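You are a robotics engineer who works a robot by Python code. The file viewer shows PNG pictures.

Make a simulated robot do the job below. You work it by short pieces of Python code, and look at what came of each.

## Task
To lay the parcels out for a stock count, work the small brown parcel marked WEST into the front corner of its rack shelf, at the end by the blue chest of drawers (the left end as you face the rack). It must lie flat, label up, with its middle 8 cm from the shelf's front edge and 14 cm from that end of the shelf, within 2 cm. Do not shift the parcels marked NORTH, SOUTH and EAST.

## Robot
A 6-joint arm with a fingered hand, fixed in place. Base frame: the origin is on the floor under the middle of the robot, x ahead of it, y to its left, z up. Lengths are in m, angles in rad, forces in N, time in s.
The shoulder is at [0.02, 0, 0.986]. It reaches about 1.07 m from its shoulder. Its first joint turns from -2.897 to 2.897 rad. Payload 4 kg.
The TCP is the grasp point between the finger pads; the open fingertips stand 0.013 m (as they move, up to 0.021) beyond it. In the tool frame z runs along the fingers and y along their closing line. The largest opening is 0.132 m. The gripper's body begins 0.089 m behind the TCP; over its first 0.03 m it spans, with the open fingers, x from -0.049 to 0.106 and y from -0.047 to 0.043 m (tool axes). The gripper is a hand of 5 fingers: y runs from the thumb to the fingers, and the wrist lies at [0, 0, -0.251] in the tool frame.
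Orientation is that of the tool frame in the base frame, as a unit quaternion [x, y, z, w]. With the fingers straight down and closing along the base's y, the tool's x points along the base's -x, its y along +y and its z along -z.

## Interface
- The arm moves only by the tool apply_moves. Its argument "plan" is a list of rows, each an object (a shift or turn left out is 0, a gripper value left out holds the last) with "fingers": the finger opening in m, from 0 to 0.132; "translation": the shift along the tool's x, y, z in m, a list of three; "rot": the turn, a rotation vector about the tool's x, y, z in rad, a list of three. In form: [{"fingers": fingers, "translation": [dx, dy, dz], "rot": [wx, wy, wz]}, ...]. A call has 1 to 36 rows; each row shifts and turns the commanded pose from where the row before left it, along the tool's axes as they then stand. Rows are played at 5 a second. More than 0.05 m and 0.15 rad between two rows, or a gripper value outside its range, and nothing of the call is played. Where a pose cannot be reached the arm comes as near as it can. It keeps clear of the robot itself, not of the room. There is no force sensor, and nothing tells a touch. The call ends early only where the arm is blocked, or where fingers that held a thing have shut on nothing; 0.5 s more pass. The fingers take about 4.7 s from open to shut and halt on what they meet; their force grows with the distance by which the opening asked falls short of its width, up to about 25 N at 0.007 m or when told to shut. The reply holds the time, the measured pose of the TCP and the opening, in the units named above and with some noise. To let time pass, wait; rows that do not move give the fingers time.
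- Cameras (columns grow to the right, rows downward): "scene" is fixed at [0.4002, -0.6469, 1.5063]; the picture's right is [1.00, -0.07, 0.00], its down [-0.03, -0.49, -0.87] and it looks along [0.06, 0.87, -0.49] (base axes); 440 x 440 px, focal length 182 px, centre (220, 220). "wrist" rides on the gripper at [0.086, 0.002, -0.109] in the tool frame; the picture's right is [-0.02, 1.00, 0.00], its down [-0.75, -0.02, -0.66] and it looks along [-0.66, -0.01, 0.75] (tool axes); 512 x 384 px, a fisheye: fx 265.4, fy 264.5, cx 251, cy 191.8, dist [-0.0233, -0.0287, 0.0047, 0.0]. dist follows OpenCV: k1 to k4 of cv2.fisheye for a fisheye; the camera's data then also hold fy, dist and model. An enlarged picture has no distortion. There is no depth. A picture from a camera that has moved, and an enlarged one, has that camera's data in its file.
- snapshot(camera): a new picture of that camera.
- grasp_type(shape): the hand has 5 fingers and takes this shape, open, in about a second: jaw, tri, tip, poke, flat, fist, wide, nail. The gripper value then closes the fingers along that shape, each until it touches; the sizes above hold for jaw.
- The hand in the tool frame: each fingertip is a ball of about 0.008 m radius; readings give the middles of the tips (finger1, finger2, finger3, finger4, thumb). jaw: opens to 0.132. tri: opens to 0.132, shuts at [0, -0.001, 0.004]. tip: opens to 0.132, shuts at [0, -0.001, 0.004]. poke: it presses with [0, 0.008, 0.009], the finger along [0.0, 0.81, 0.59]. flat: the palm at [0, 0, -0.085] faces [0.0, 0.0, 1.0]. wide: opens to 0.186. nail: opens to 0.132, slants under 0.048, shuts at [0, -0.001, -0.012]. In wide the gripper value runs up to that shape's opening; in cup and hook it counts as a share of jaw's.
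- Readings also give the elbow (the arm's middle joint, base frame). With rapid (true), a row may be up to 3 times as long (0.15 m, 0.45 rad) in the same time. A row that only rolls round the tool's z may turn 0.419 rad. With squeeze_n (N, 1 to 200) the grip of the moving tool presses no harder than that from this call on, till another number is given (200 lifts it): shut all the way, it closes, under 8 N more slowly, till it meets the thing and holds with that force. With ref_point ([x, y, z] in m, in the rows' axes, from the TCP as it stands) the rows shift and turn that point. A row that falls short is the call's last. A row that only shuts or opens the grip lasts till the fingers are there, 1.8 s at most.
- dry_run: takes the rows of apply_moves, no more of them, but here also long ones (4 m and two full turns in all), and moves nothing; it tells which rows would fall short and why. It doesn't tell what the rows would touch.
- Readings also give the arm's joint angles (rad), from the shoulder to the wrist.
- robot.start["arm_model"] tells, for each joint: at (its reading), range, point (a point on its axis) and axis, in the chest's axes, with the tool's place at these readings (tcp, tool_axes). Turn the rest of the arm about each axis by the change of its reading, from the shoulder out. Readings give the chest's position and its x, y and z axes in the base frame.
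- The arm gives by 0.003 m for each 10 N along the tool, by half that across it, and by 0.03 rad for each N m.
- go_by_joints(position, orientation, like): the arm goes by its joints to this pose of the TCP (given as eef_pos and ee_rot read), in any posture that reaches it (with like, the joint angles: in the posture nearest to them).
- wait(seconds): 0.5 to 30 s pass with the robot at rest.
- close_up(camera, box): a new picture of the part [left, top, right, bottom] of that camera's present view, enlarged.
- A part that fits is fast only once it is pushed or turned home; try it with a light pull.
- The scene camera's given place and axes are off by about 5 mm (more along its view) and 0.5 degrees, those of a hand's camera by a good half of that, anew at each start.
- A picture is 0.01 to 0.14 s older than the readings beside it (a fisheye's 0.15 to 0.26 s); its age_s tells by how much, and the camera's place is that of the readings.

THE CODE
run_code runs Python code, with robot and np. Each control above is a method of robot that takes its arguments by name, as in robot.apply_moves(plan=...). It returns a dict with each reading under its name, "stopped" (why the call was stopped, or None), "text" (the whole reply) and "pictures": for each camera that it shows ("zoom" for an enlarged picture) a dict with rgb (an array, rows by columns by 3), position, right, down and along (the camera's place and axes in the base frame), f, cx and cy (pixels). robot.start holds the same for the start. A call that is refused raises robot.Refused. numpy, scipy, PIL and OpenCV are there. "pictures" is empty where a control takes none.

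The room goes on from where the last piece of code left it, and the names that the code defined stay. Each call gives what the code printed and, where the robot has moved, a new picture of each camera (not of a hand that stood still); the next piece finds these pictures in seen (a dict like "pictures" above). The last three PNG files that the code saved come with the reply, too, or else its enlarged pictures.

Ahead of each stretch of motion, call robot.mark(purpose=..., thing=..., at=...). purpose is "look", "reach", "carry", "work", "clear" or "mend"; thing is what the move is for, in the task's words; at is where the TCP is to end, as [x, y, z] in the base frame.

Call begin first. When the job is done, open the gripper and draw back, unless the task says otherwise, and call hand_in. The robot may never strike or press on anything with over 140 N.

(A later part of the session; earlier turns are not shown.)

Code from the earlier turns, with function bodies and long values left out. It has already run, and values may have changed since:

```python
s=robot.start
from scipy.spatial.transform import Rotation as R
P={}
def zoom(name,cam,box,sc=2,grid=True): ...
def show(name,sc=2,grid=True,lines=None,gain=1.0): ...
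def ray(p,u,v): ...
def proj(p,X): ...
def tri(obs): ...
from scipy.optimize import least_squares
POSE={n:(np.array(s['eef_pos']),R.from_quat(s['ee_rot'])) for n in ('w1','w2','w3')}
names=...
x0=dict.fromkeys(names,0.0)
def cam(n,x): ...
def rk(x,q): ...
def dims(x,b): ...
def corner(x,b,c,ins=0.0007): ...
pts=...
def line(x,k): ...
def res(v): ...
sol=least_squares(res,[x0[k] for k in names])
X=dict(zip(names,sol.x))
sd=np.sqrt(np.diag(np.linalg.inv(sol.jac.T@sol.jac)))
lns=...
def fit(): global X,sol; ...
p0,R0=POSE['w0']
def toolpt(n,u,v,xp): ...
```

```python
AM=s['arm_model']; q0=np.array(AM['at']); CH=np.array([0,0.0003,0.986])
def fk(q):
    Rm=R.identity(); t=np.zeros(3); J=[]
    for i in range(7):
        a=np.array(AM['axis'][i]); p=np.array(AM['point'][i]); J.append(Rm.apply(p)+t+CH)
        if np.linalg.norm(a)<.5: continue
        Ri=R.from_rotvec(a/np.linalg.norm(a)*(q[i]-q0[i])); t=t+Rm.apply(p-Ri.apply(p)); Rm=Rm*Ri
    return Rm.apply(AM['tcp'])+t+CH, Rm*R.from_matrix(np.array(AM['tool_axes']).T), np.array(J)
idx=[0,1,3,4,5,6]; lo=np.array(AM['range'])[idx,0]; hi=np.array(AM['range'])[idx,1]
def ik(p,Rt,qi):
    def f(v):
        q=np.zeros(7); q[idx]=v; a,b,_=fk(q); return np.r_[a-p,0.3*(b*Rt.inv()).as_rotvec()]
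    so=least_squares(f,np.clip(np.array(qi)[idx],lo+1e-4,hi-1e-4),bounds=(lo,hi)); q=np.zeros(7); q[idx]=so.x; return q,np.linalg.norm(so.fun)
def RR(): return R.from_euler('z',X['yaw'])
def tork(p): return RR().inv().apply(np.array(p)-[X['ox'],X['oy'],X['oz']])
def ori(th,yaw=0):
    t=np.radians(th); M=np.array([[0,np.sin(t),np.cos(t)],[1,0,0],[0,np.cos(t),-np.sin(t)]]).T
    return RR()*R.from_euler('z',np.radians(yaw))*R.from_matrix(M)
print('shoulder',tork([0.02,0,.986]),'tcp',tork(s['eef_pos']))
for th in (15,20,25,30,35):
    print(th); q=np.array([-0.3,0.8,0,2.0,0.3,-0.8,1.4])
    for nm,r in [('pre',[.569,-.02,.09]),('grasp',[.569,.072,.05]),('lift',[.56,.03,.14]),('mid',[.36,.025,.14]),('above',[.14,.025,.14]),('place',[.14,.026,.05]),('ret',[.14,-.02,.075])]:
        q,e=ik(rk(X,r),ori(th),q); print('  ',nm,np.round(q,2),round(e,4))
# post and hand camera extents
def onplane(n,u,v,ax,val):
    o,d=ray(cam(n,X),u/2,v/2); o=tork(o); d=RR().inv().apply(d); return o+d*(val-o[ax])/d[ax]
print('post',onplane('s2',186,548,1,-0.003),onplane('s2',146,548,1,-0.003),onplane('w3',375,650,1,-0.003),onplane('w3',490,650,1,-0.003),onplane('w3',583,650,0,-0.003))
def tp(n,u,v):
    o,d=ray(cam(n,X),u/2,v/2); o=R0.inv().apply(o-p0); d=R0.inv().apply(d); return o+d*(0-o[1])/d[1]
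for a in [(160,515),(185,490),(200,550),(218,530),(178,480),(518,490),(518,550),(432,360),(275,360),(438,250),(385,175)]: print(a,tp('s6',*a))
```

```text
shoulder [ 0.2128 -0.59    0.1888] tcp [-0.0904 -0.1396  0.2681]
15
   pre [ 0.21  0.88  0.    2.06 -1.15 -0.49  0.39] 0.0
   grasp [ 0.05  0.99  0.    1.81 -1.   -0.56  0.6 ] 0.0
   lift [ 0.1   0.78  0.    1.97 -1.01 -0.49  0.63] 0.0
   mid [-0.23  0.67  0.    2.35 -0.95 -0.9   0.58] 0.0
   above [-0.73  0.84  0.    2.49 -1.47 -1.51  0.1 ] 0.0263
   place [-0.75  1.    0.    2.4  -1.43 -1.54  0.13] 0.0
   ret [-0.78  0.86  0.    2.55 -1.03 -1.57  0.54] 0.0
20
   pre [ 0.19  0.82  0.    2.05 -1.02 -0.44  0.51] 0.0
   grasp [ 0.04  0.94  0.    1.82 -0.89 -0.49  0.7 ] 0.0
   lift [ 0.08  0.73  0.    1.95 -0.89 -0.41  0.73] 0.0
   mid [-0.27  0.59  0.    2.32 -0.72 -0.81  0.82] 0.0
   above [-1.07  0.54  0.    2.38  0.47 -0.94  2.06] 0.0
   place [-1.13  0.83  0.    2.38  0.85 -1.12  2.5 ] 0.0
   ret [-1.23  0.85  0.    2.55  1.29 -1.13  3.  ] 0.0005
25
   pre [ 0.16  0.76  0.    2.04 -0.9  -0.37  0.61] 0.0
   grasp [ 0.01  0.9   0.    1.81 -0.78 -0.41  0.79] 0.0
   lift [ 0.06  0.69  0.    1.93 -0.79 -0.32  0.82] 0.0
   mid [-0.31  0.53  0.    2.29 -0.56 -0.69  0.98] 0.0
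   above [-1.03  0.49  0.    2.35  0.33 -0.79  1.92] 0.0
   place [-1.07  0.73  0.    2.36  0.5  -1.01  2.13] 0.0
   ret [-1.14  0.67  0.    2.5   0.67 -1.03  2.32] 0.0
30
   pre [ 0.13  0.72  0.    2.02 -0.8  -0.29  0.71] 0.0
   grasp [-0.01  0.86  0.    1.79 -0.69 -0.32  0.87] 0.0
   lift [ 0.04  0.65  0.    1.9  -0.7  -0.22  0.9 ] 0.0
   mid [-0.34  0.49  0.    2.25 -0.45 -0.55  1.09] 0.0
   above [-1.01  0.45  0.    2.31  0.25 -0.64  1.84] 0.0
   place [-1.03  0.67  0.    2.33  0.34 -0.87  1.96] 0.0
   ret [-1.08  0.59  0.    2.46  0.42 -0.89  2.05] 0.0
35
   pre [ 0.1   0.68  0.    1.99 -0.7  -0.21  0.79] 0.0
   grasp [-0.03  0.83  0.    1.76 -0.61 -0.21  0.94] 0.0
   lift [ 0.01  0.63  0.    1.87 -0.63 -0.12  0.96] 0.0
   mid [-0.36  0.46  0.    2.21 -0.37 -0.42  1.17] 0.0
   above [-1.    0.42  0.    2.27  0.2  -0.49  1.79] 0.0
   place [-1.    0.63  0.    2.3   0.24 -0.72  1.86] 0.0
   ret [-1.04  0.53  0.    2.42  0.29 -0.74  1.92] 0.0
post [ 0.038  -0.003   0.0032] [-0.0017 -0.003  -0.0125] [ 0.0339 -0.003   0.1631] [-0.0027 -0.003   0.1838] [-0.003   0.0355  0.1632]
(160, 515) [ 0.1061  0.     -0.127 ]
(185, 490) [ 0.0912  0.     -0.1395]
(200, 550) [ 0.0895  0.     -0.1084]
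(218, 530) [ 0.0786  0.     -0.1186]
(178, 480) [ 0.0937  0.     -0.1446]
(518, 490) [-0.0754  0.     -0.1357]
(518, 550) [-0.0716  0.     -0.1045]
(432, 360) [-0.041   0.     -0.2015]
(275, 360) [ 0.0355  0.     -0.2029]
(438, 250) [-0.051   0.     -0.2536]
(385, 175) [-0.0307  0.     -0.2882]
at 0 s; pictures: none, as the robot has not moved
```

```python
from scipy.spatial.transform import Slerp
from scipy.special import comb
def bez(C,t):
    C=np.array(C,float); n=len(C)-1; return sum(comb(n,i)*t**i*(1-t)**(n-i)*C[i] for i in range(n+1))
def ease(n):
    k=np.arange(n)+.5; w=np.minimum(1,np.minimum(k,n-k)/(0.25*n)); return np.cumsum(w)/w.sum()
def rows(p,Rt,poses,fing=None):
    out=[]
    for i,(p2,R2) in enumerate(poses):
        r={'translation':Rt.inv().apply(p2-p).tolist(),'rot':(Rt.inv()*R2).as_rotvec().tolist()}
        if fing is not None and fing[i] is not None: r['fingers']=float(fing[i])
        assert np.linalg.norm(r['translation'])<.05 and np.linalg.norm(r['rot'])<.15,(i,r)
        out.append(r); p,Rt=p2,R2
    return out
def obst(withW=True):
    B={'post':([-.004,-.004,-.8],[.04,.04,.75]),'shelf':([0,-.003,-.04],[1.4,.5,0]),'upper':([0,-.003,.31],[1.4,.5,.35]),'green':([.08,.01,.35],[.45,.45,.48])}
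    for b in 'SEN'+('W' if withW else ''):
        L,W,H=dims(X,b); B[b]=([X[b+'u']-W/2,X[b+'v']-L/2,0],[X[b+'u']+W/2,X[b+'v']+L/2,H])
    return B
def clear(p,Rt,q,op,withW=True):
    S=[('cam',[.092,0,-.124],.024),('body',[0,0,-.112],.055),('blk',[-.058,0,-.12],.022),('wr',[0,0,-.2],.045),('wr2',[0,0,-.251],.055),('th',[0,-op/2-.01,.005],.011),('f1',[.035,op/2+.008,.005],.009),('f4',[-.035,op/2+.008,.005],.009)]
    S=[(n,p+Rt.apply(c),r) for n,c,r in S]; J=fk(q)[2]; S+=[('j5',J[4],.075),('elb',J[3],.085),('fa',(J[3]+J[4])/2,.05)]
    o=[]
    for n,c,r in S:
        c=tork(c)
        for k,(a,b) in obst(withW).items(): o.append((round(float(np.linalg.norm(c-np.clip(c,a,b))-r),3),n,k))
    return sorted(o)[:2]
def check(poses,q,fing,withW=True):
    for (p,Rt),f in zip(poses,fing):
        q,e=ik(p,Rt,q); print(np.round(tork(p),3),np.round(q[idx],2),round(e,3),clear(p,Rt,q,f,withW))
TH=25; RG=ori(TH)
pre=np.array([X['Wu'],0.005,0.08])
C=[tork(p0),[0.08,-0.17,0.21],[0.50,-0.15,0.14],pre]
n=30; ts=ease(n); sl=Slerp([0,1],R.concatenate([R0,RG]))
poses=[(rk(X,bez(C,t)),sl(min(t,1))) for t in ts]
fing=[0.186-(0.186-0.15)*np.clip((i-17)/9,0,1) for i in range(n)]
plan=rows(p0,R0,poses,fing); check(poses,q0,fing)
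print(robot.dry_run(plan=rows(p0,R0,poses))['text'])
```

```text
[-0.089 -0.14   0.268] [-1.37  0.34  1.58 -0.01  1.22 -0.19] 0.0 [(0.083, 'blk', 'post'), (0.092, 'blk', 'upper')]
[-0.084 -0.141  0.266] [-1.35  0.33  1.6  -0.03  1.19 -0.17] 0.0 [(0.082, 'blk', 'post'), (0.09, 'blk', 'upper')]
[-0.076 -0.142  0.263] [-1.33  0.31  1.64 -0.05  1.16 -0.13] 0.0 [(0.082, 'blk', 'post'), (0.089, 'blk', 'upper')]
[-0.065 -0.144  0.26 ] [-1.3   0.29  1.69 -0.09  1.11 -0.09] 0.0 [(0.084, 'blk', 'post'), (0.089, 'blk', 'upper')]
[-0.049 -0.146  0.255] [-1.26  0.25  1.75 -0.12  1.04 -0.05] 0.0 [(0.078, 'f4', 'post'), (0.091, 'blk', 'post')]
[-0.028 -0.148  0.249] [-1.21  0.22  1.83 -0.16  0.97 -0.01] 0.0 [(0.054, 'f4', 'post'), (0.078, 'f4', 'upper')]
[-0.002 -0.149  0.242] [-1.13  0.17  1.92 -0.2   0.88  0.03] 0.0 [(0.034, 'f4', 'post'), (0.065, 'f4', 'upper')]
[ 0.029 -0.151  0.234] [-1.04  0.14  2.01 -0.25  0.78  0.05] 0.0 [(0.032, 'f4', 'post'), (0.067, 'f4', 'upper')]
[ 0.062 -0.152  0.226] [-0.93  0.1   2.09 -0.3   0.69  0.07] 0.0 [(0.04, 'f4', 'post'), (0.055, 'f1', 'post')]
[ 0.097 -0.151  0.217] [-0.81  0.09  2.16 -0.36  0.6   0.07] 0.0 [(0.051, 'f1', 'post'), (0.074, 'f4', 'post')]
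[ 0.132 -0.15   0.209] [-0.68  0.08  2.22 -0.42  0.52  0.05] 0.0 [(0.066, 'f1', 'post'), (0.075, 'f1', 'upper')]
[ 0.168 -0.149  0.2  ] [-0.55  0.09  2.27 -0.48  0.45  0.04] 0.0 [(0.076, 'f1', 'upper'), (0.093, 'f4', 'upper')]
[ 0.205 -0.146  0.192] [-0.42  0.12  2.3  -0.54  0.39  0.01] 0.0 [(0.077, 'f1', 'upper'), (0.101, 'f4', 'upper')]
[ 0.241 -0.142  0.183] [-0.3   0.16  2.32 -0.61  0.34 -0.01] 0.0 [(0.08, 'f1', 'upper'), (0.11, 'f4', 'upper')]
[ 0.277 -0.137  0.175] [-0.18  0.21  2.32 -0.66  0.29 -0.02] 0.0 [(0.084, 'f1', 'upper'), (0.119, 'f4', 'upper')]
[ 0.313 -0.131  0.166] [-0.09  0.26  2.32 -0.72  0.24 -0.02] 0.0 [(0.089, 'f1', 'upper'), (0.127, 'f4', 'S')]
[ 0.348 -0.124  0.158] [-0.01  0.33  2.3  -0.77  0.2  -0.01] 0.0 [(0.094, 'f1', 'upper'), (0.117, 'f4', 'S')]
[ 0.381 -0.115  0.149] [ 0.06  0.39  2.27 -0.81  0.15  0.02] 0.0 [(0.101, 'f1', 'upper'), (0.115, 'f4', 'S')]
[ 0.413 -0.106  0.14 ] [ 0.11  0.45  2.24 -0.85  0.11  0.06] 0.0 [(0.11, 'f1', 'upper'), (0.123, 'f4', 'W')]
[ 0.443 -0.095  0.132] [ 0.15  0.51  2.21 -0.88  0.06  0.11] 0.0 [(0.114, 'f4', 'W'), (0.119, 'f1', 'upper')]
[ 0.471 -0.083  0.123] [ 0.17  0.57  2.17 -0.9   0.    0.18] 0.0 [(0.106, 'f4', 'W'), (0.117, 'f4', 'shelf')]
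[ 0.496 -0.069  0.115] [ 0.18  0.62  2.13 -0.92 -0.06  0.25] 0.0 [(0.097, 'f4', 'W'), (0.103, 'f4', 'shelf')]
[ 0.519 -0.054  0.107] [ 0.19  0.67  2.09 -0.93 -0.13  0.33] 0.0 [(0.08, 'th', 'S'), (0.087, 'f4', 'W')]
[ 0.536 -0.04   0.099] [ 0.18  0.71  2.06 -0.92 -0.19  0.41] 0.0 [(0.063, 'th', 'S'), (0.075, 'f4', 'shelf')]
[ 0.548 -0.027  0.093] [ 0.17  0.74  2.03 -0.92 -0.25  0.48] 0.0 [(0.053, 'th', 'S'), (0.063, 'f4', 'shelf')]
[ 0.557 -0.016  0.089] [ 0.15  0.76  2.01 -0.91 -0.3   0.54] 0.0 [(0.05, 'th', 'S'), (0.053, 'f4', 'shelf')]
[ 0.563 -0.007  0.085] [ 0.14  0.78  2.   -0.89 -0.34  0.59] 0.0 [(0.046, 'f4', 'shelf'), (0.051, 'th', 'S')]
[ 0.566 -0.     0.082] [ 0.13  0.79  1.99 -0.88 -0.36  0.63] 0.0 [(0.041, 'f4', 'shelf'), (0.051, 'f1', 'W')]
[0.568 0.004 0.081] [ 0.12  0.79  1.98 -0.87 -0.38  0.65] 0.0 [(0.038, 'f4', 'shelf'), (0.047, 'th', 'W')]
[0.569 0.005 0.08 ] [ 0.12  0.8   1.98 -0.87 -0.39  0.66] 0.0 [(0.037, 'f4', 'shelf'), (0.045, 'th', 'W')]
would fall short: row 3, 4, 5, 6, 7, 8, 9, 10, 11, 12 (row 3: the arm would meet the robot's body; short by 0.006 m and 0.017 rad; another posture of the arm reaches the last pose)
fingertips at the last pose, as now bent (base frame): [[0.76, 0.125, 0.907], [0.753, 0.119, 0.886], [0.745, 0.111, 0.864], [0.739, 0.105, 0.844], [0.642, 0.22, 0.876]]
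at 0 s; pictures: scene, wrist
```

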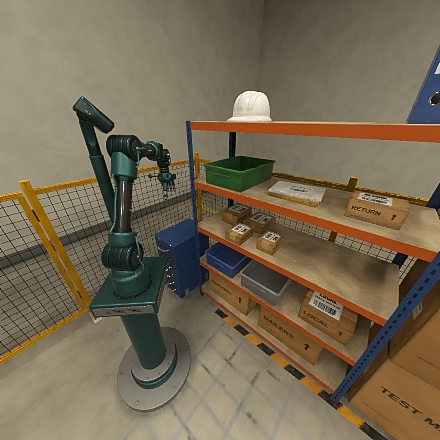

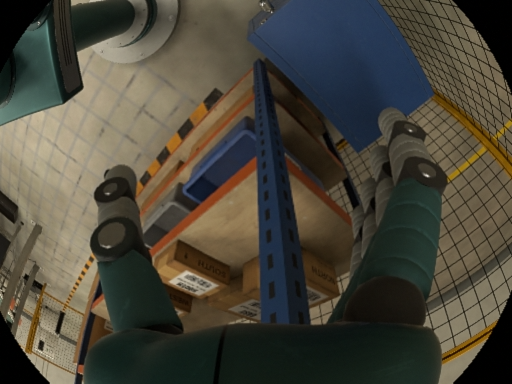

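```python
yaw0=np.degrees(np.pi-(X['yaw']+np.pi/2)); print(yaw0,(ori(90,yaw0)*R0.inv()).magnitude())
def sm(t): t=np.clip(t,0,1); return t*t*(3-2*t)
C=[tork(p0),[-0.02,-0.15,0.10],[0.48,-0.14,0.10],pre]
n=30; ts=ease(n)
poses=[(rk(X,bez(C,t)),ori(90-(90-TH)*(0.5*sm((t-.22)/.78)+0.5*np.clip((t-.22)/.78,0,1)**1.3),yaw0*(1-t)**1.15 if t<1 else 0)) for t in ts]
plan=rows(p0,R0,poses,fing); check(poses,q0,fing)
print(robot.dry_run(plan=rows(p0,R0,poses))['text'])
def longrows(p,Rt,poses):
    out=[]
    for p2,R2 in poses:
        out.append({'translation':Rt.inv().apply(p2-p).tolist(),'rot':(Rt.inv()*R2).as_rotvec().tolist()}); p,Rt=p2,R2
    return out
later=[(rk(X,r),RG) for r in [[.569,.08,.05],[.56,.03,.14],[.36,.02,.14],[.25,.02,.14],[.14,.025,.14],[.14,.028,.05],[.14,-.03,.075]]]
print(robot.dry_run(plan=longrows(p0,R0,poses[1::2]+later))['text'])
```

```text
135.33682918288383 0.0019999993333337336
[-0.09  -0.14   0.267] [-1.37  0.35  1.57 -0.    1.22 -0.19] 0.0 [(0.083, 'blk', 'post'), (0.092, 'blk', 'upper')]
[-0.088 -0.14   0.262] [-1.37  0.35  1.59 -0.    1.21 -0.17] 0.0 [(0.083, 'blk', 'post'), (0.09, 'blk', 'upper')]
[-0.084 -0.14   0.255] [-1.36  0.35  1.61 -0.    1.19 -0.14] 0.0 [(0.083, 'blk', 'post'), (0.088, 'blk', 'upper')]
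[-0.078 -0.141  0.245] [-1.35  0.34  1.64 -0.    1.16 -0.09] 0.0 [(0.083, 'blk', 'post'), (0.086, 'blk', 'upper')]
[-0.068 -0.142  0.233] [-1.34  0.34  1.68 -0.    1.12 -0.03] 0.0 [(0.084, 'blk', 'post'), (0.086, 'blk', 'upper')]
[-0.054 -0.142  0.22 ] [-1.32  0.33  1.73 -0.    1.08  0.03] 0.0 [(0.067, 'f4', 'post'), (0.088, 'blk', 'post')]
[-0.035 -0.143  0.205] [-1.29  0.33  1.79 -0.    1.03  0.1 ] 0.0 [(0.041, 'f4', 'post'), (0.087, 'body', 'post')]
[-0.01  -0.143  0.189] [-1.24  0.32  1.85 -0.    0.98  0.18] 0.0 [(0.023, 'f4', 'post'), (0.076, 'f1', 'post')]
[ 0.019 -0.142  0.175] [-1.19  0.31  1.9  -0.01  0.93  0.24] 0.0 [(0.024, 'f4', 'post'), (0.044, 'f1', 'post')]
[ 0.05  -0.141  0.163] [-1.11  0.3   1.96 -0.04  0.87  0.31] 0.0 [(0.029, 'f1', 'post'), (0.043, 'f4', 'post')]
[ 0.084 -0.139  0.152] [-1.01  0.3   2.01 -0.09  0.81  0.36] 0.0 [(0.027, 'f1', 'post'), (0.083, 'f4', 'post')]
[ 0.119 -0.137  0.142] [-0.89  0.29  2.06 -0.15  0.75  0.4 ] 0.0 [(0.059, 'f1', 'post'), (0.09, 'wr2', 'upper')]
[ 0.156 -0.134  0.133] [-0.77  0.3   2.09 -0.22  0.69  0.42] 0.0 [(0.092, 'wr2', 'upper'), (0.094, 'cam', 'upper')]
[ 0.194 -0.13   0.125] [-0.64  0.31  2.12 -0.29  0.63  0.44] 0.0 [(0.078, 'f4', 'S'), (0.089, 'cam', 'upper')]
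[ 0.232 -0.126  0.119] [-0.51  0.32  2.14 -0.37  0.57  0.45] 0.0 [(0.066, 'f4', 'S'), (0.078, 'f1', 'S')]
[ 0.271 -0.12   0.113] [-0.38  0.35  2.15 -0.44  0.5   0.45] 0.0 [(0.058, 'f1', 'S'), (0.063, 'f4', 'S')]
[ 0.309 -0.113  0.108] [-0.26  0.39  2.15 -0.52  0.44  0.46] 0.0 [(0.055, 'f1', 'S'), (0.062, 'f4', 'S')]
[ 0.347 -0.106  0.103] [-0.15  0.43  2.15 -0.59  0.38  0.47] 0.0 [(0.053, 'f1', 'S'), (0.062, 'f4', 'S')]
[ 0.383 -0.097  0.099] [-0.06  0.48  2.13 -0.66  0.3   0.48] 0.0 [(0.055, 'f1', 'S'), (0.079, 'f4', 'S')]
[ 0.417 -0.087  0.096] [ 0.02  0.53  2.12 -0.72  0.23  0.5 ] 0.0 [(0.077, 'f1', 'W'), (0.078, 'f1', 'S')]
[ 0.45  -0.076  0.093] [ 0.08  0.58  2.1  -0.78  0.14  0.52] 0.0 [(0.07, 'f1', 'W'), (0.073, 'f4', 'shelf')]
[ 0.48  -0.064  0.09 ] [ 0.12  0.63  2.08 -0.82  0.05  0.54] 0.0 [(0.067, 'f4', 'shelf'), (0.068, 'f1', 'W')]
[ 0.507 -0.05   0.088] [ 0.14  0.67  2.06 -0.85 -0.05  0.56] 0.0 [(0.06, 'f4', 'shelf'), (0.064, 'f1', 'W')]
[ 0.528 -0.037  0.086] [ 0.15  0.71  2.04 -0.87 -0.15  0.58] 0.0 [(0.053, 'th', 'S'), (0.054, 'f4', 'shelf')]
[ 0.543 -0.025  0.084] [ 0.15  0.74  2.03 -0.88 -0.22  0.6 ] 0.0 [(0.045, 'th', 'S'), (0.048, 'f4', 'shelf')]
[ 0.554 -0.015  0.083] [ 0.14  0.76  2.01 -0.88 -0.29  0.62] 0.0 [(0.043, 'f4', 'shelf'), (0.045, 'th', 'S')]
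[ 0.561 -0.006  0.082] [ 0.13  0.78  2.   -0.88 -0.33  0.64] 0.0 [(0.04, 'f4', 'shelf'), (0.049, 'th', 'S')]
[ 0.566 -0.     0.081] [ 0.12  0.79  1.99 -0.87 -0.37  0.65] 0.0 [(0.038, 'f4', 'shelf'), (0.049, 'f1', 'W')]
[0.568 0.004 0.08 ] [ 0.12  0.79  1.98 -0.87 -0.38  0.66] 0.0 [(0.037, 'f4', 'shelf'), (0.046, 'th', 'W')]
[0.569 0.005 0.08 ] [ 0.12  0.8   1.98 -0.87 -0.39  0.66] 0.0 [(0.037, 'f4', 'shelf'), (0.045, 'th', 'W')]
every row is in reach
fingertips at the last pose, as now bent (base frame): [[0.759, 0.125, 0.907], [0.752, 0.118, 0.886], [0.745, 0.111, 0.864], [0.738, 0.104, 0.843], [0.642, 0.22, 0.876]]
every row is in reach
fingertips at the last pose, as now bent (base frame): [[0.433, 0.406, 0.901], [0.426, 0.399, 0.881], [0.419, 0.392, 0.859], [0.412, 0.385, 0.838], [0.316, 0.501, 0.87]]
at 0 s; pictures: scene, wrist
```

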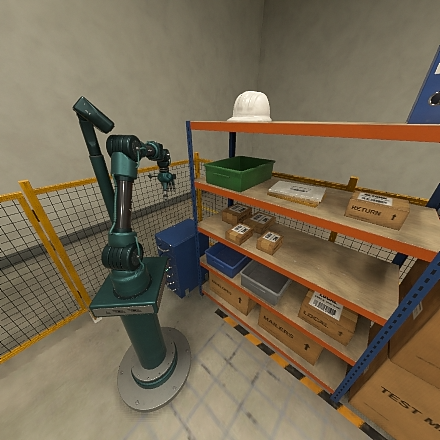

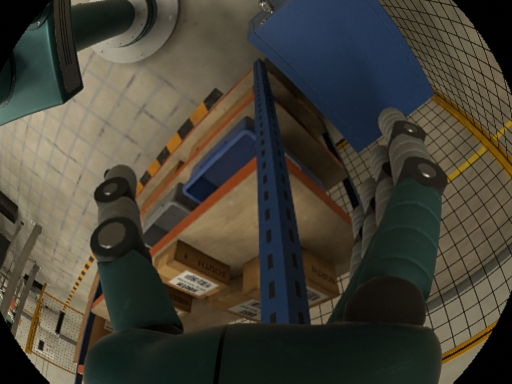

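```python
robot.mark(purpose='reach',thing='parcel marked WEST',at=rk(X,pre).tolist())
r=robot.grasp_type(shape='wide'); print(r['text'])
fing=[0.186-(0.186-0.145)*np.clip((i+1)/7,0,1) for i in range(n)]
r=robot.apply_moves(plan=rows(p0,R0,poses,fing)); print(r['text'])
def cur(r): return np.array(r['eef_pos']),R.from_quat(r['ee_rot'])
print(tork(r['eef_pos']),(cur(r)[1]*RG.inv()).as_rotvec())
def wsnap(name,box=None,gain=1.3):
    if box is None: P[name]=robot.snapshot(camera='wrist')['pictures']['wrist']
    else: P[name]=robot.close_up(camera='wrist',box=box)['pictures']['zoom']
    POSE[name]=cur(r); show(name,2,gain=gain)
wsnap('w4'); zoom('s8','scene',[215,200,295,280])
```

```text
time: 0.9
eef_pos: [0.1272, 0.5323, 1.0653]
ee_rot: [0.0, 1.0, 0.001, 0.0]
grip_width: 0.184
shape: wide
fingertips: [[0.0355, 0.1018, -0.0124], [0.0114, 0.102, -0.0121], [-0.0125, 0.1019, -0.012], [-0.0357, 0.1014, -0.0124], [0.0, -0.1013, -0.015]]
joint angles: [-1.372, 0.347, 0.0, 1.569, 0.0, 1.225, -0.199]
elbow: [0.0586, 0.187, 1.3987]
chest position: [0.0, 0.0003, 0.9847]
chest axes: [[1.0, 0.0, 0.0], [0.0, 1.0, 0.0], [0.0, 0.0, 1.0]]
time: 7.1
eef_pos: [0.6937, 0.1641, 0.8767]
ee_rot: [0.779, 0.322, 0.496, -0.206]
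grip_width: 0.1424
shape: wide
fingertips: [[0.0345, 0.0811, 0.0017], [0.0113, 0.0812, 0.0029], [-0.0116, 0.0799, 0.002], [-0.0346, 0.0807, 0.0015], [-0.0006, -0.082, -0.0003]]
joint angles: [0.12, 0.796, 0.0, 1.979, -0.874, -0.38, 0.66]
elbow: [0.3697, -0.0427, 1.2729]
joints allow a turn about the tool's z of: [2.269, -3.665]
chest position: [0.0, 0.0003, 0.9847]
chest axes: [[1.0, 0.0, 0.0], [0.0, 1.0, 0.0], [0.0, 0.0, 1.0]]
[0.5696 0.0046 0.0795] [0.0012 0.001  0.0054]
at 7 s; pictures: scene, wrist, w4.png, s8.png
```

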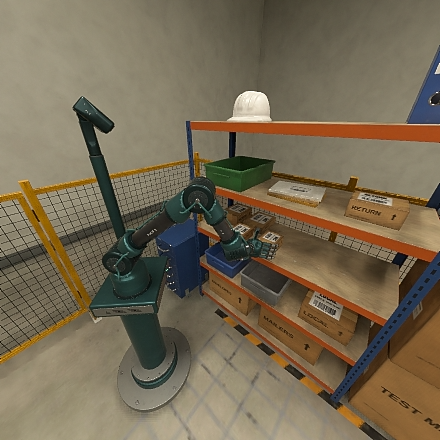

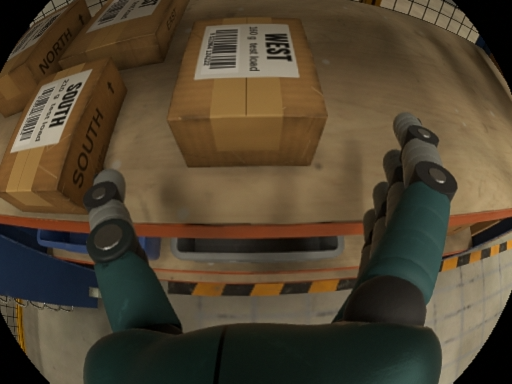

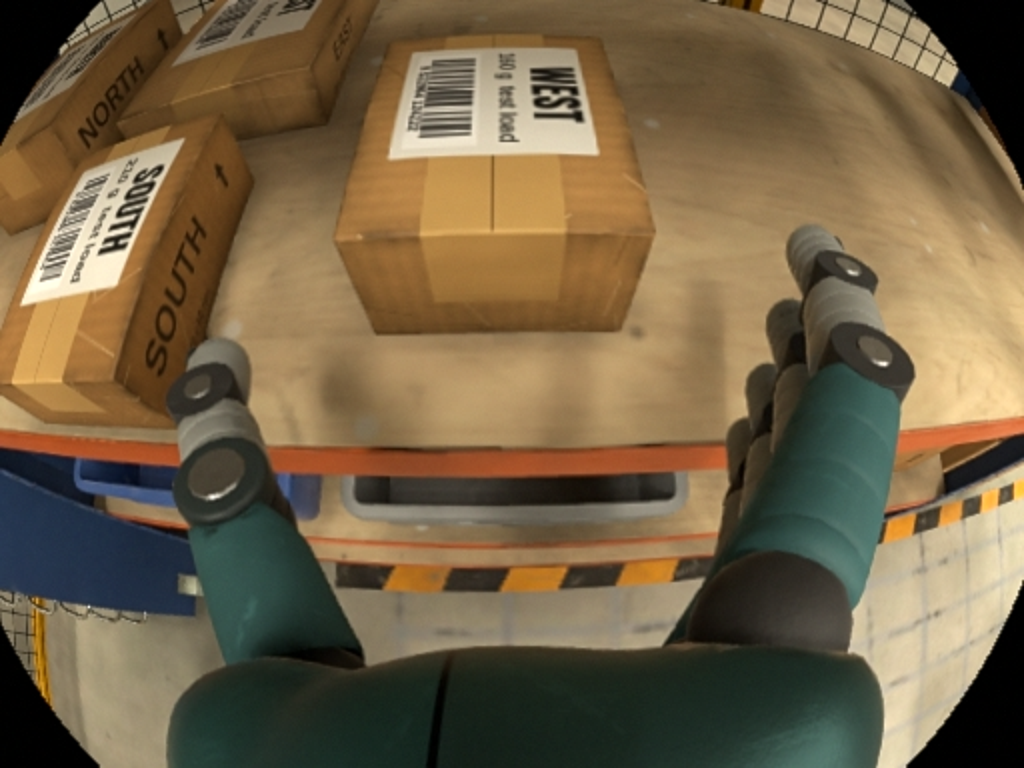

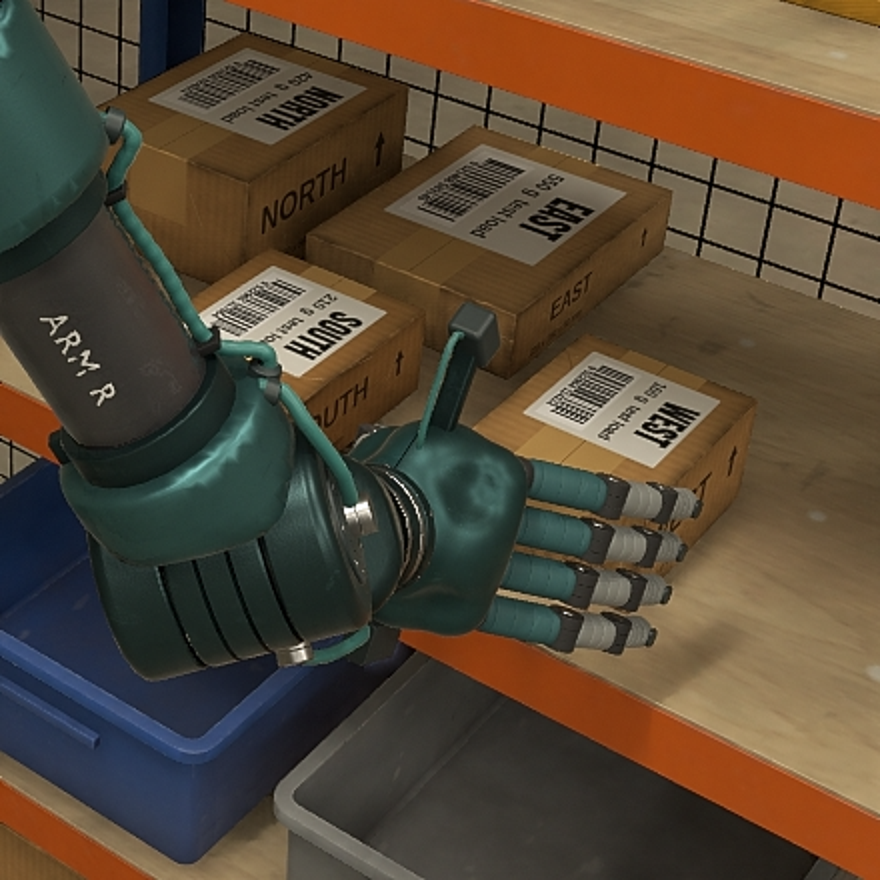

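```python
pts+=[('w4','W','FLT',334,238),('w4','W','FRT',655,233),('w4','W','FLB',375,334),('w4','W','FRB',620,331),('w4','W','BLT',390,41),('w4','W','BRT',601,38),('w4','S','BRT',220,114),('w4','S','BRB',254,182),('w4','E','FRB',328,124),('w4','S','FLB',45,421)]
lns+=[('w4',500,448,'ft'),('w4',280,447,'ft'),('w4',720,443,'ft'),('w4',960,424,'ft'),('w4',60,435,'ft')]
fit(); print(np.round(sol.fun[2*len(pts)-20:2*len(pts)],1))
print('tcp',tork(r['eef_pos']))
for nm,u,v,xp in [('th mid',215,473,.013),('th dist',197,387,.011),('f mid',875,350,.046),('f dist',847,266,.044)]: print(nm,toolpt('w4',u/2,v/2,xp))
pc,Rc=cur(r)
for t in r['fingertips']: print(proj(cam('s8',X),pc+Rc.apply(t))*2, proj(cam('w4',X),pc+Rc.apply(t))*2)
```

```text
sx=0.0029(0.0036) sy=-0.0040(0.0024) sz=0.0059(0.0036) sa=0.0025(0.0020) sb=0.0032(0.0022) sc=-0.0054(0.0032) wx=-0.0006(0.0018) wy=0.0016(0.0016) wz=0.0002(0.0024) wa=-0.0044(0.0025) wb=0.0018(0.0022) wc=-0.0004(0.0030) ox=0.2917(0.0019) oy=0.5669(0.0016) oz=0.7975(0.0024) yaw=-0.7907(0.0033) zu=1.1470(0.0025) beam=0.0397(0.0008) Wu=0.5692(0.0015) Wv=0.1243(0.0007) Wa=-0.0047(0.0040) Su=0.3612(0.0013) Sv=0.0880(0.0006) Sa=0.0002(0.0039) Eu=0.3787(0.0014) Ev=0.3231(0.0013) Ea=0.0040(0.0049) Nu=0.1948(0.0011) Nv=0.2833(0.0011) Na=0.0025(0.0055) EL=0.2183(0.0018) EW=0.1605(0.0011) EH=0.0501(0.0007) NL=0.2005(0.0014) NW=0.1494(0.0011) NH=0.0904(0.0007)
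max res 4.017544355995559
[ 0.2 -0.6 -0.4 -0.8  0.8 -0.6 -0.1 -0.6  0.1  0.7 -0.3  0.   0.4 -1.2
  0.1 -0.4 -0.9  0.5  0.1  0.8]
tcp [0.5691 0.0024 0.0792]
th mid [ 0.013  -0.0565 -0.0513]
th dist [ 0.011  -0.0754 -0.0228]
f mid [ 0.046   0.0583 -0.0569]
f dist [ 0.044   0.0729 -0.0256]
[672.7996 503.9535] [803.3851 245.5679]
[658.6092 546.987 ] [780.9577 315.8874]
[640.6469 588.357 ] [757.6133 379.5529]
[626.9065 631.3206] [740.2696 433.0298]
[370.3974 443.8145] [215.8868 366.7969]
at 7 s; pictures: none, as the robot has not moved
```

```python
RG=ori(TH,np.degrees(X['Wa']))
g=np.array([X['Wu']+0.0005,0.074,0.0525])
pc,Rc=cur(r); sl=Slerp([0,1],R.concatenate([Rc,RG]))
poses=[(pc+(rk(X,g)-pc)*t,sl(min(t,1))) for t in ease(6)]
robot.mark(purpose='reach',thing='parcel marked WEST',at=rk(X,g).tolist())
plan=rows(pc,Rc,poses,[None,None,None,None,0.140,0.135])+[{'fingers':0.097},{},{}]
r=robot.apply_moves(plan=plan,squeeze_n=20); print(r['text']); print(tork(r['eef_pos']))
wsnap('w5'); zoom('s9','scene',[235,215,295,275])
```

```text
time: 9.8
eef_pos: [0.7444, 0.2135, 0.8496]
ee_rot: [0.781, 0.319, 0.498, -0.2]
grip_width: 0.12
shape: wide
fingertips: [[0.035, 0.0613, 0.0078], [0.0119, 0.0673, 0.0066], [-0.0118, 0.066, 0.0069], [-0.0346, 0.0657, 0.0076], [-0.0001, -0.0587, 0.0076]]
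joint angles: [0.005, 0.892, 0.0, 1.801, -0.764, -0.41, 0.806]
elbow: [0.3988, -0.0003, 1.2387]
joints allow a turn about the tool's z of: [2.094, -3.665]
chest position: [0.0, 0.0003, 0.9847]
chest axes: [[1.0, 0.0, 0.0], [0.0, 1.0, 0.0], [0.0, 0.0, 1.0]]
[0.5696 0.0732 0.0521]
at 10 s; pictures: scene, wrist, w5.png, s9.png
```

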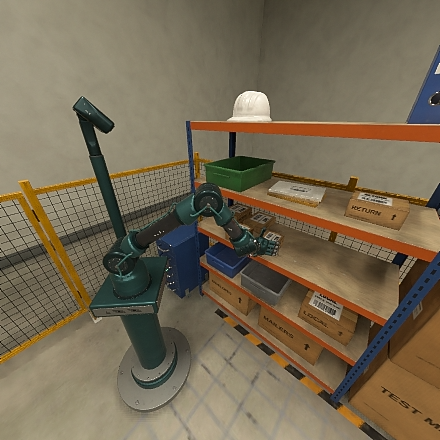

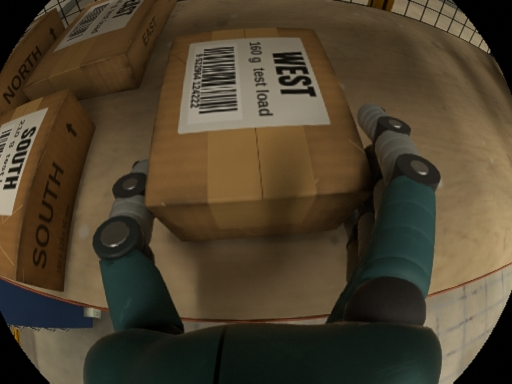

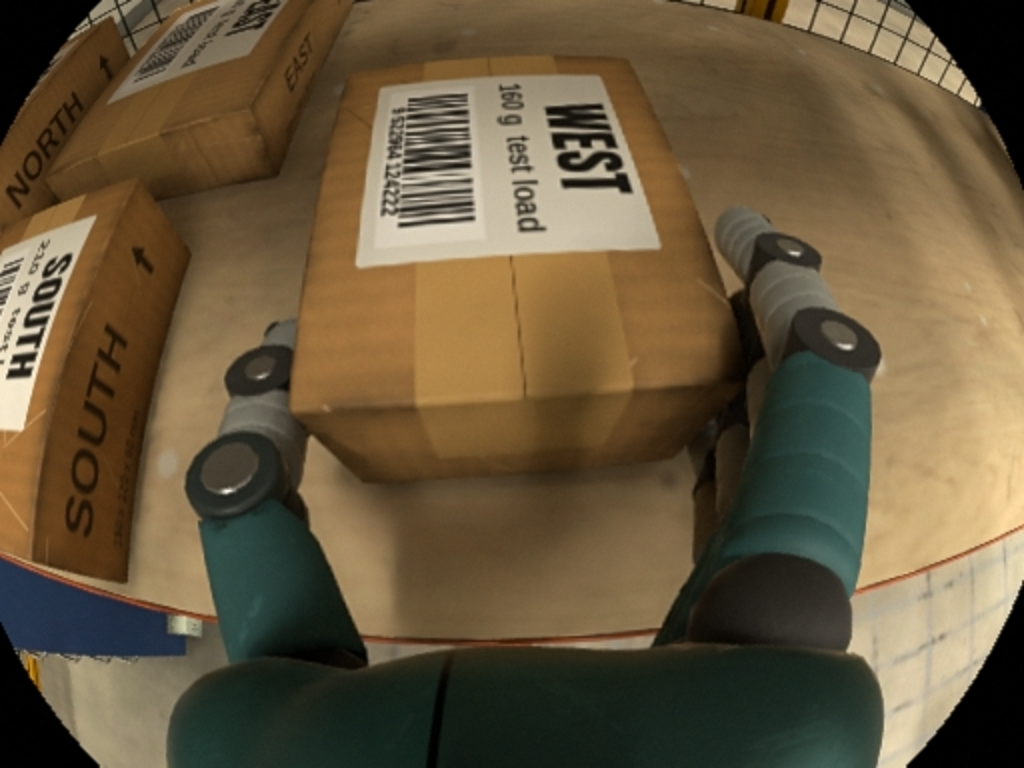

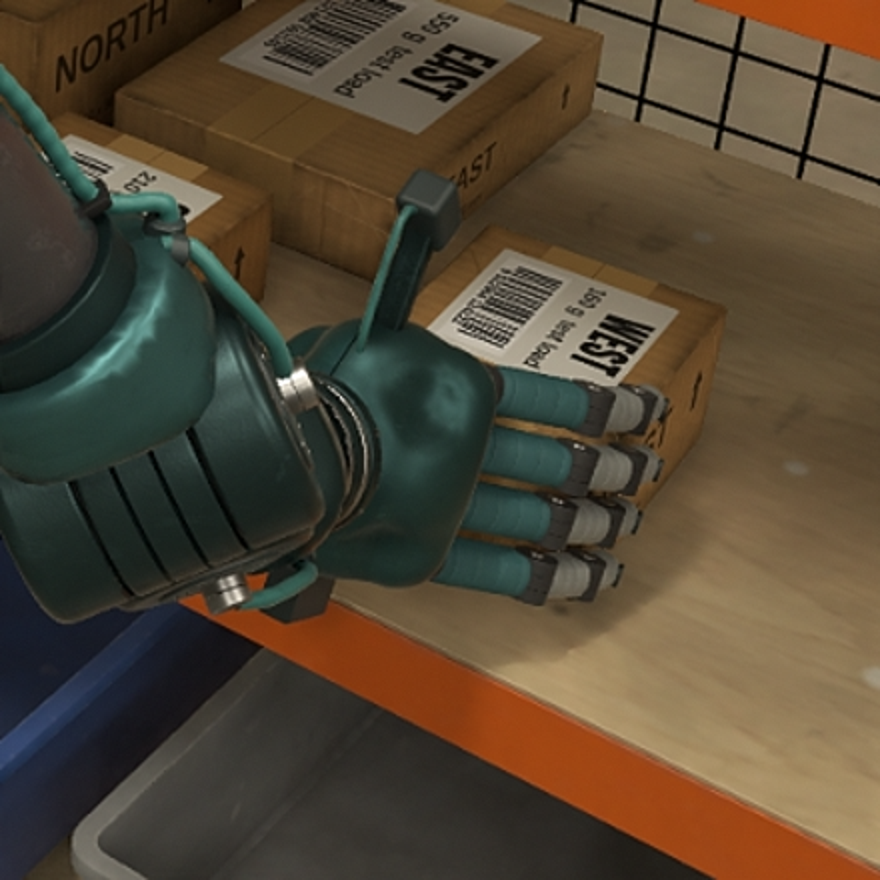

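```python
def cq(c,ins=0.0007): return np.array([(.055-ins)*(1 if c[1]=='R' else -1),(.07-ins)*(1 if c[0]=='B' else -1),(.035-ins)*(1 if c[2]=='T' else -1)])
LAB={}
for k,u,v in [('l1',388,160),('l2',598,155),('l3',576,49),('l4',411,53)]:
    q=onplane('w4',u,v,2,0.0703)-[X['Wu'],X['Wv'],.035]; LAB[k]=R.from_euler('z',-X['Wa']).apply(q)
print(LAB)
def boxfit(obs,init):
    def f(v):
        rr=[]
        for n,c,u,w in obs:
            Cn=cam(n,X); Q=rk(X,v[:3]+R.from_rotvec(v[3:]).apply(LAB[c] if c in LAB else cq(c))); o,d=ray(Cn,u/2,w/2); e=(Q-o)-d*((Q-o)@d); rr+=list(e*1000)
        return rr
    so=least_squares(f,list(init)+[0,0,0]); print('box',so.x[:3],np.degrees(so.x[3:]),'res mm',np.abs(so.fun).max()); return so.x
B5=boxfit([('w5','FLT',290,413),('w5','FRT',748,378),('w5','FLB',364,483),('w5','FRB',675,457),('w5','BLT',351,73),('w5','BRT',628,58),('w5','l1',356,267),('w5','l2',660,248),('w5','l3',600,76),('w5','l4',379,87)],[.57,.125,.035])
pg,Rg=cur(r)
def inhand(B,r):
    p,Rt=cur(r); return Rt.inv().apply(rk(X,B[:3])-p), Rt.inv()*RR()*R.from_rotvec(B[3:])
H5=inhand(B5,r); print(H5[0])
a=tork(pg); top=np.array([0.555,0.03,0.145])
poses=[(rk(X,bez([a,a+[0,0,0.04],top+[0.012,0.01,-0.02],top],t)),Rg) for t in ease(8)]
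check(poses,np.array(r['joint angles']),[.11]*8,False)
robot.mark(purpose='carry',thing='parcel marked WEST',at=rk(X,top).tolist())
r=robot.apply_moves(plan=rows(pg,Rg,poses)); print(r['text']); print(tork(r['eef_pos']))
wsnap('w6'); zoom('s10','scene',[220,195,295,270])
```

```text
{'l1': array([-0.0398, -0.0328,  0.0353]), 'l2': array([ 0.0392, -0.0323,  0.0353]), 'l3': array([0.0397, 0.0529, 0.0353]), 'l4': array([-0.041 ,  0.0525,  0.0353])}
box [0.5741 0.125  0.0339] [-0.3131 -0.3048  2.9236] res mm 0.7293347333878902
[0.0055 0.004  0.0547]
[0.57  0.073 0.057] [ 0.01  0.88  1.8  -0.76 -0.41  0.81] 0.0 [(0.015, 'f4', 'shelf'), (0.044, 'th', 'shelf')]
[0.569 0.071 0.071] [ 0.01  0.85  1.81 -0.76 -0.39  0.83] 0.0 [(0.029, 'f4', 'shelf'), (0.058, 'th', 'shelf')]
[0.569 0.064 0.09 ] [ 0.02  0.82  1.83 -0.76 -0.37  0.83] 0.0 [(0.047, 'f4', 'shelf'), (0.061, 'cam', 'upper')]
[0.567 0.055 0.106] [ 0.03  0.78  1.86 -0.76 -0.36  0.84] 0.0 [(0.046, 'cam', 'upper'), (0.064, 'f4', 'shelf')]
[0.564 0.046 0.121] [ 0.04  0.74  1.89 -0.77 -0.34  0.84] 0.0 [(0.035, 'cam', 'upper'), (0.078, 'f4', 'shelf')]
[0.56  0.037 0.134] [ 0.04  0.7   1.92 -0.77 -0.33  0.84] 0.0 [(0.028, 'cam', 'upper'), (0.088, 'body', 'upper')]
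[0.556 0.031 0.142] [ 0.05  0.68  1.94 -0.77 -0.33  0.84] 0.0 [(0.026, 'cam', 'upper'), (0.083, 'body', 'upper')]
[0.555 0.03  0.145] [ 0.05  0.67  1.94 -0.77 -0.33  0.84] 0.0 [(0.026, 'cam', 'upper'), (0.081, 'body', 'upper')]
time: 11.6
eef_pos: [0.7089, 0.194, 0.9378]
ee_rot: [0.782, 0.319, 0.497, -0.201]
grip_width: 0.0973
shape: wide
fingertips: [[0.0352, 0.0579, 0.0054], [0.0119, 0.0593, 0.0047], [-0.0119, 0.0595, 0.0054], [-0.0353, 0.0579, 0.005], [0.0006, -0.0555, 0.0044]]
joint angles: [0.044, 0.686, 0.0, 1.925, -0.77, -0.328, 0.843]
elbow: [0.3393, -0.0159, 1.3104]
joints allow a turn about the tool's z of: [2.094, -3.84]
chest position: [0.0, 0.0003, 0.9847]
chest axes: [[1.0, 0.0, 0.0], [0.0, 1.0, 0.0], [0.0, 0.0, 1.0]]
stopped in row 7: the held thing left the tool; the commanded pose is now the measured one
[0.5585 0.0343 0.1403]
at 12 s; pictures: scene, wrist, w6.png, s10.png
```

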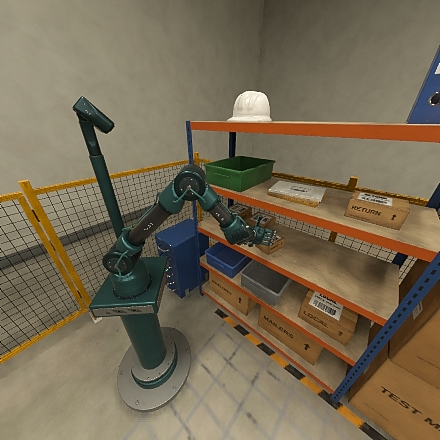

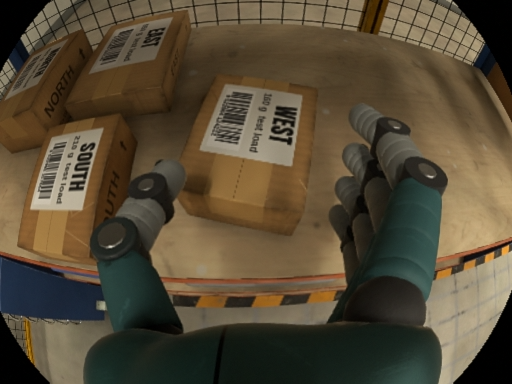

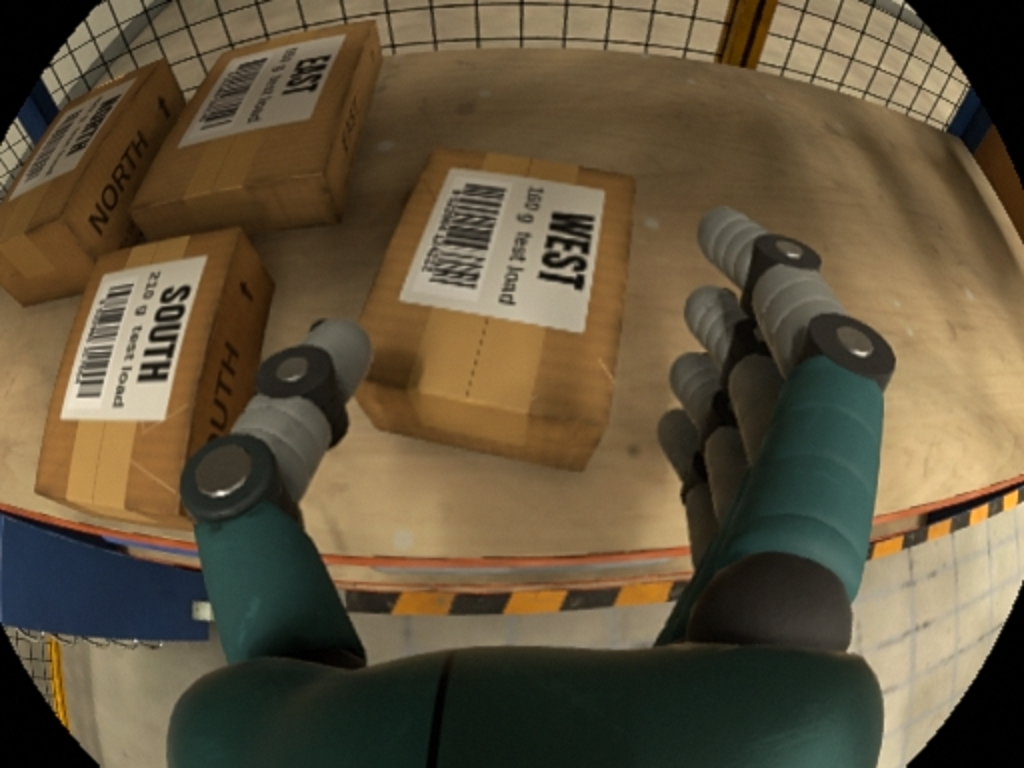

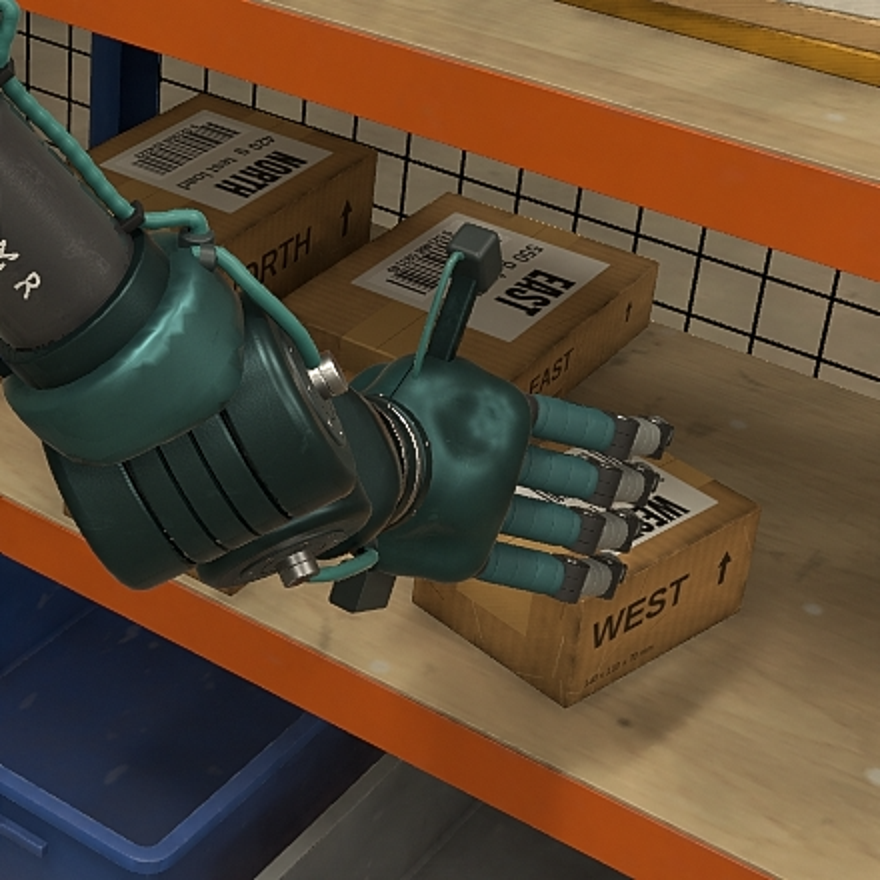

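```python
z=robot.snapshot(camera='wrist'); print(z['text']); print([k for k in z])
B6=boxfit([('w6','FRT',606,425),('w6','FLB',376,429),('w6','FRB',583,472),('w6','BLT',435,151),('w6','BRT',635,177),('w6','l1',400,301),('w6','l2',585,333),('w6','l3',605,191),('w6','l4',451,169)],[.57,.125,.035])
for n_,L in [('w0',[(228,472),(222,379),(853,343),(820,258)]),('w4',[(215,473),(197,387),(875,350),(847,266)]),('w5',[(228,470),(259,368),(838,336),(790,246)]),('w6',[(222,472),(292,372),(855,341),(789,249)])]:
    print(n_,[np.round(toolpt(n_,u/2,v/2,xp)[1:],4) for (u,v),xp in zip(L,[.013,.011,.046,.044])])
print(toolpt('w6',338/2,352/2,0),toolpt('w6',728/2,236/2,.035),toolpt('w6',712/2,312/2,.012),toolpt('w6',695/2,376/2,-.012),toolpt('w6',680/2,430/2,-.035), toolpt('w5',745/2,236/2,.035))
wsnap('w7',gain=1.6)
wsnap('w8',[300,80,480,300],gain=1.8)
wsnap('w9',[60,130,230,340],gain=1.8)
print('shelf back',onplane('w6',560,50,2,0))
```

```text
taken
['stopped', 'text', 'taken', 'pictures']
box [0.5628 0.1172 0.039 ] [ -1.1143   0.0097 -13.4548] res mm 0.8092941923829033
w0 [array([-0.0535, -0.0503]), array([-0.0688, -0.0199]), array([ 0.0517, -0.0553]), array([ 0.0636, -0.0242])]
w4 [array([-0.0565, -0.0513]), array([-0.0754, -0.0228]), array([ 0.0583, -0.0569]), array([ 0.0729, -0.0256])]
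w5 [array([-0.0528, -0.0499]), array([-0.0585, -0.0158]), array([ 0.0519, -0.0534]), array([ 0.0607, -0.0191])]
w6 [array([-0.0542, -0.0509]), array([-0.0491, -0.0182]), array([ 0.0529, -0.0555]), array([ 0.0579, -0.0219])]
[ 0.     -0.0453  0.0035] [0.035  0.0549 0.0018] [0.012  0.0555 0.003 ] [-0.012   0.0563  0.0052] [-0.035   0.0565  0.0053] [0.035  0.0614 0.0037]
shelf back [0.6218 0.439  0.    ]
at 12 s; pictures: w7.png, w8.png, w9.png
```

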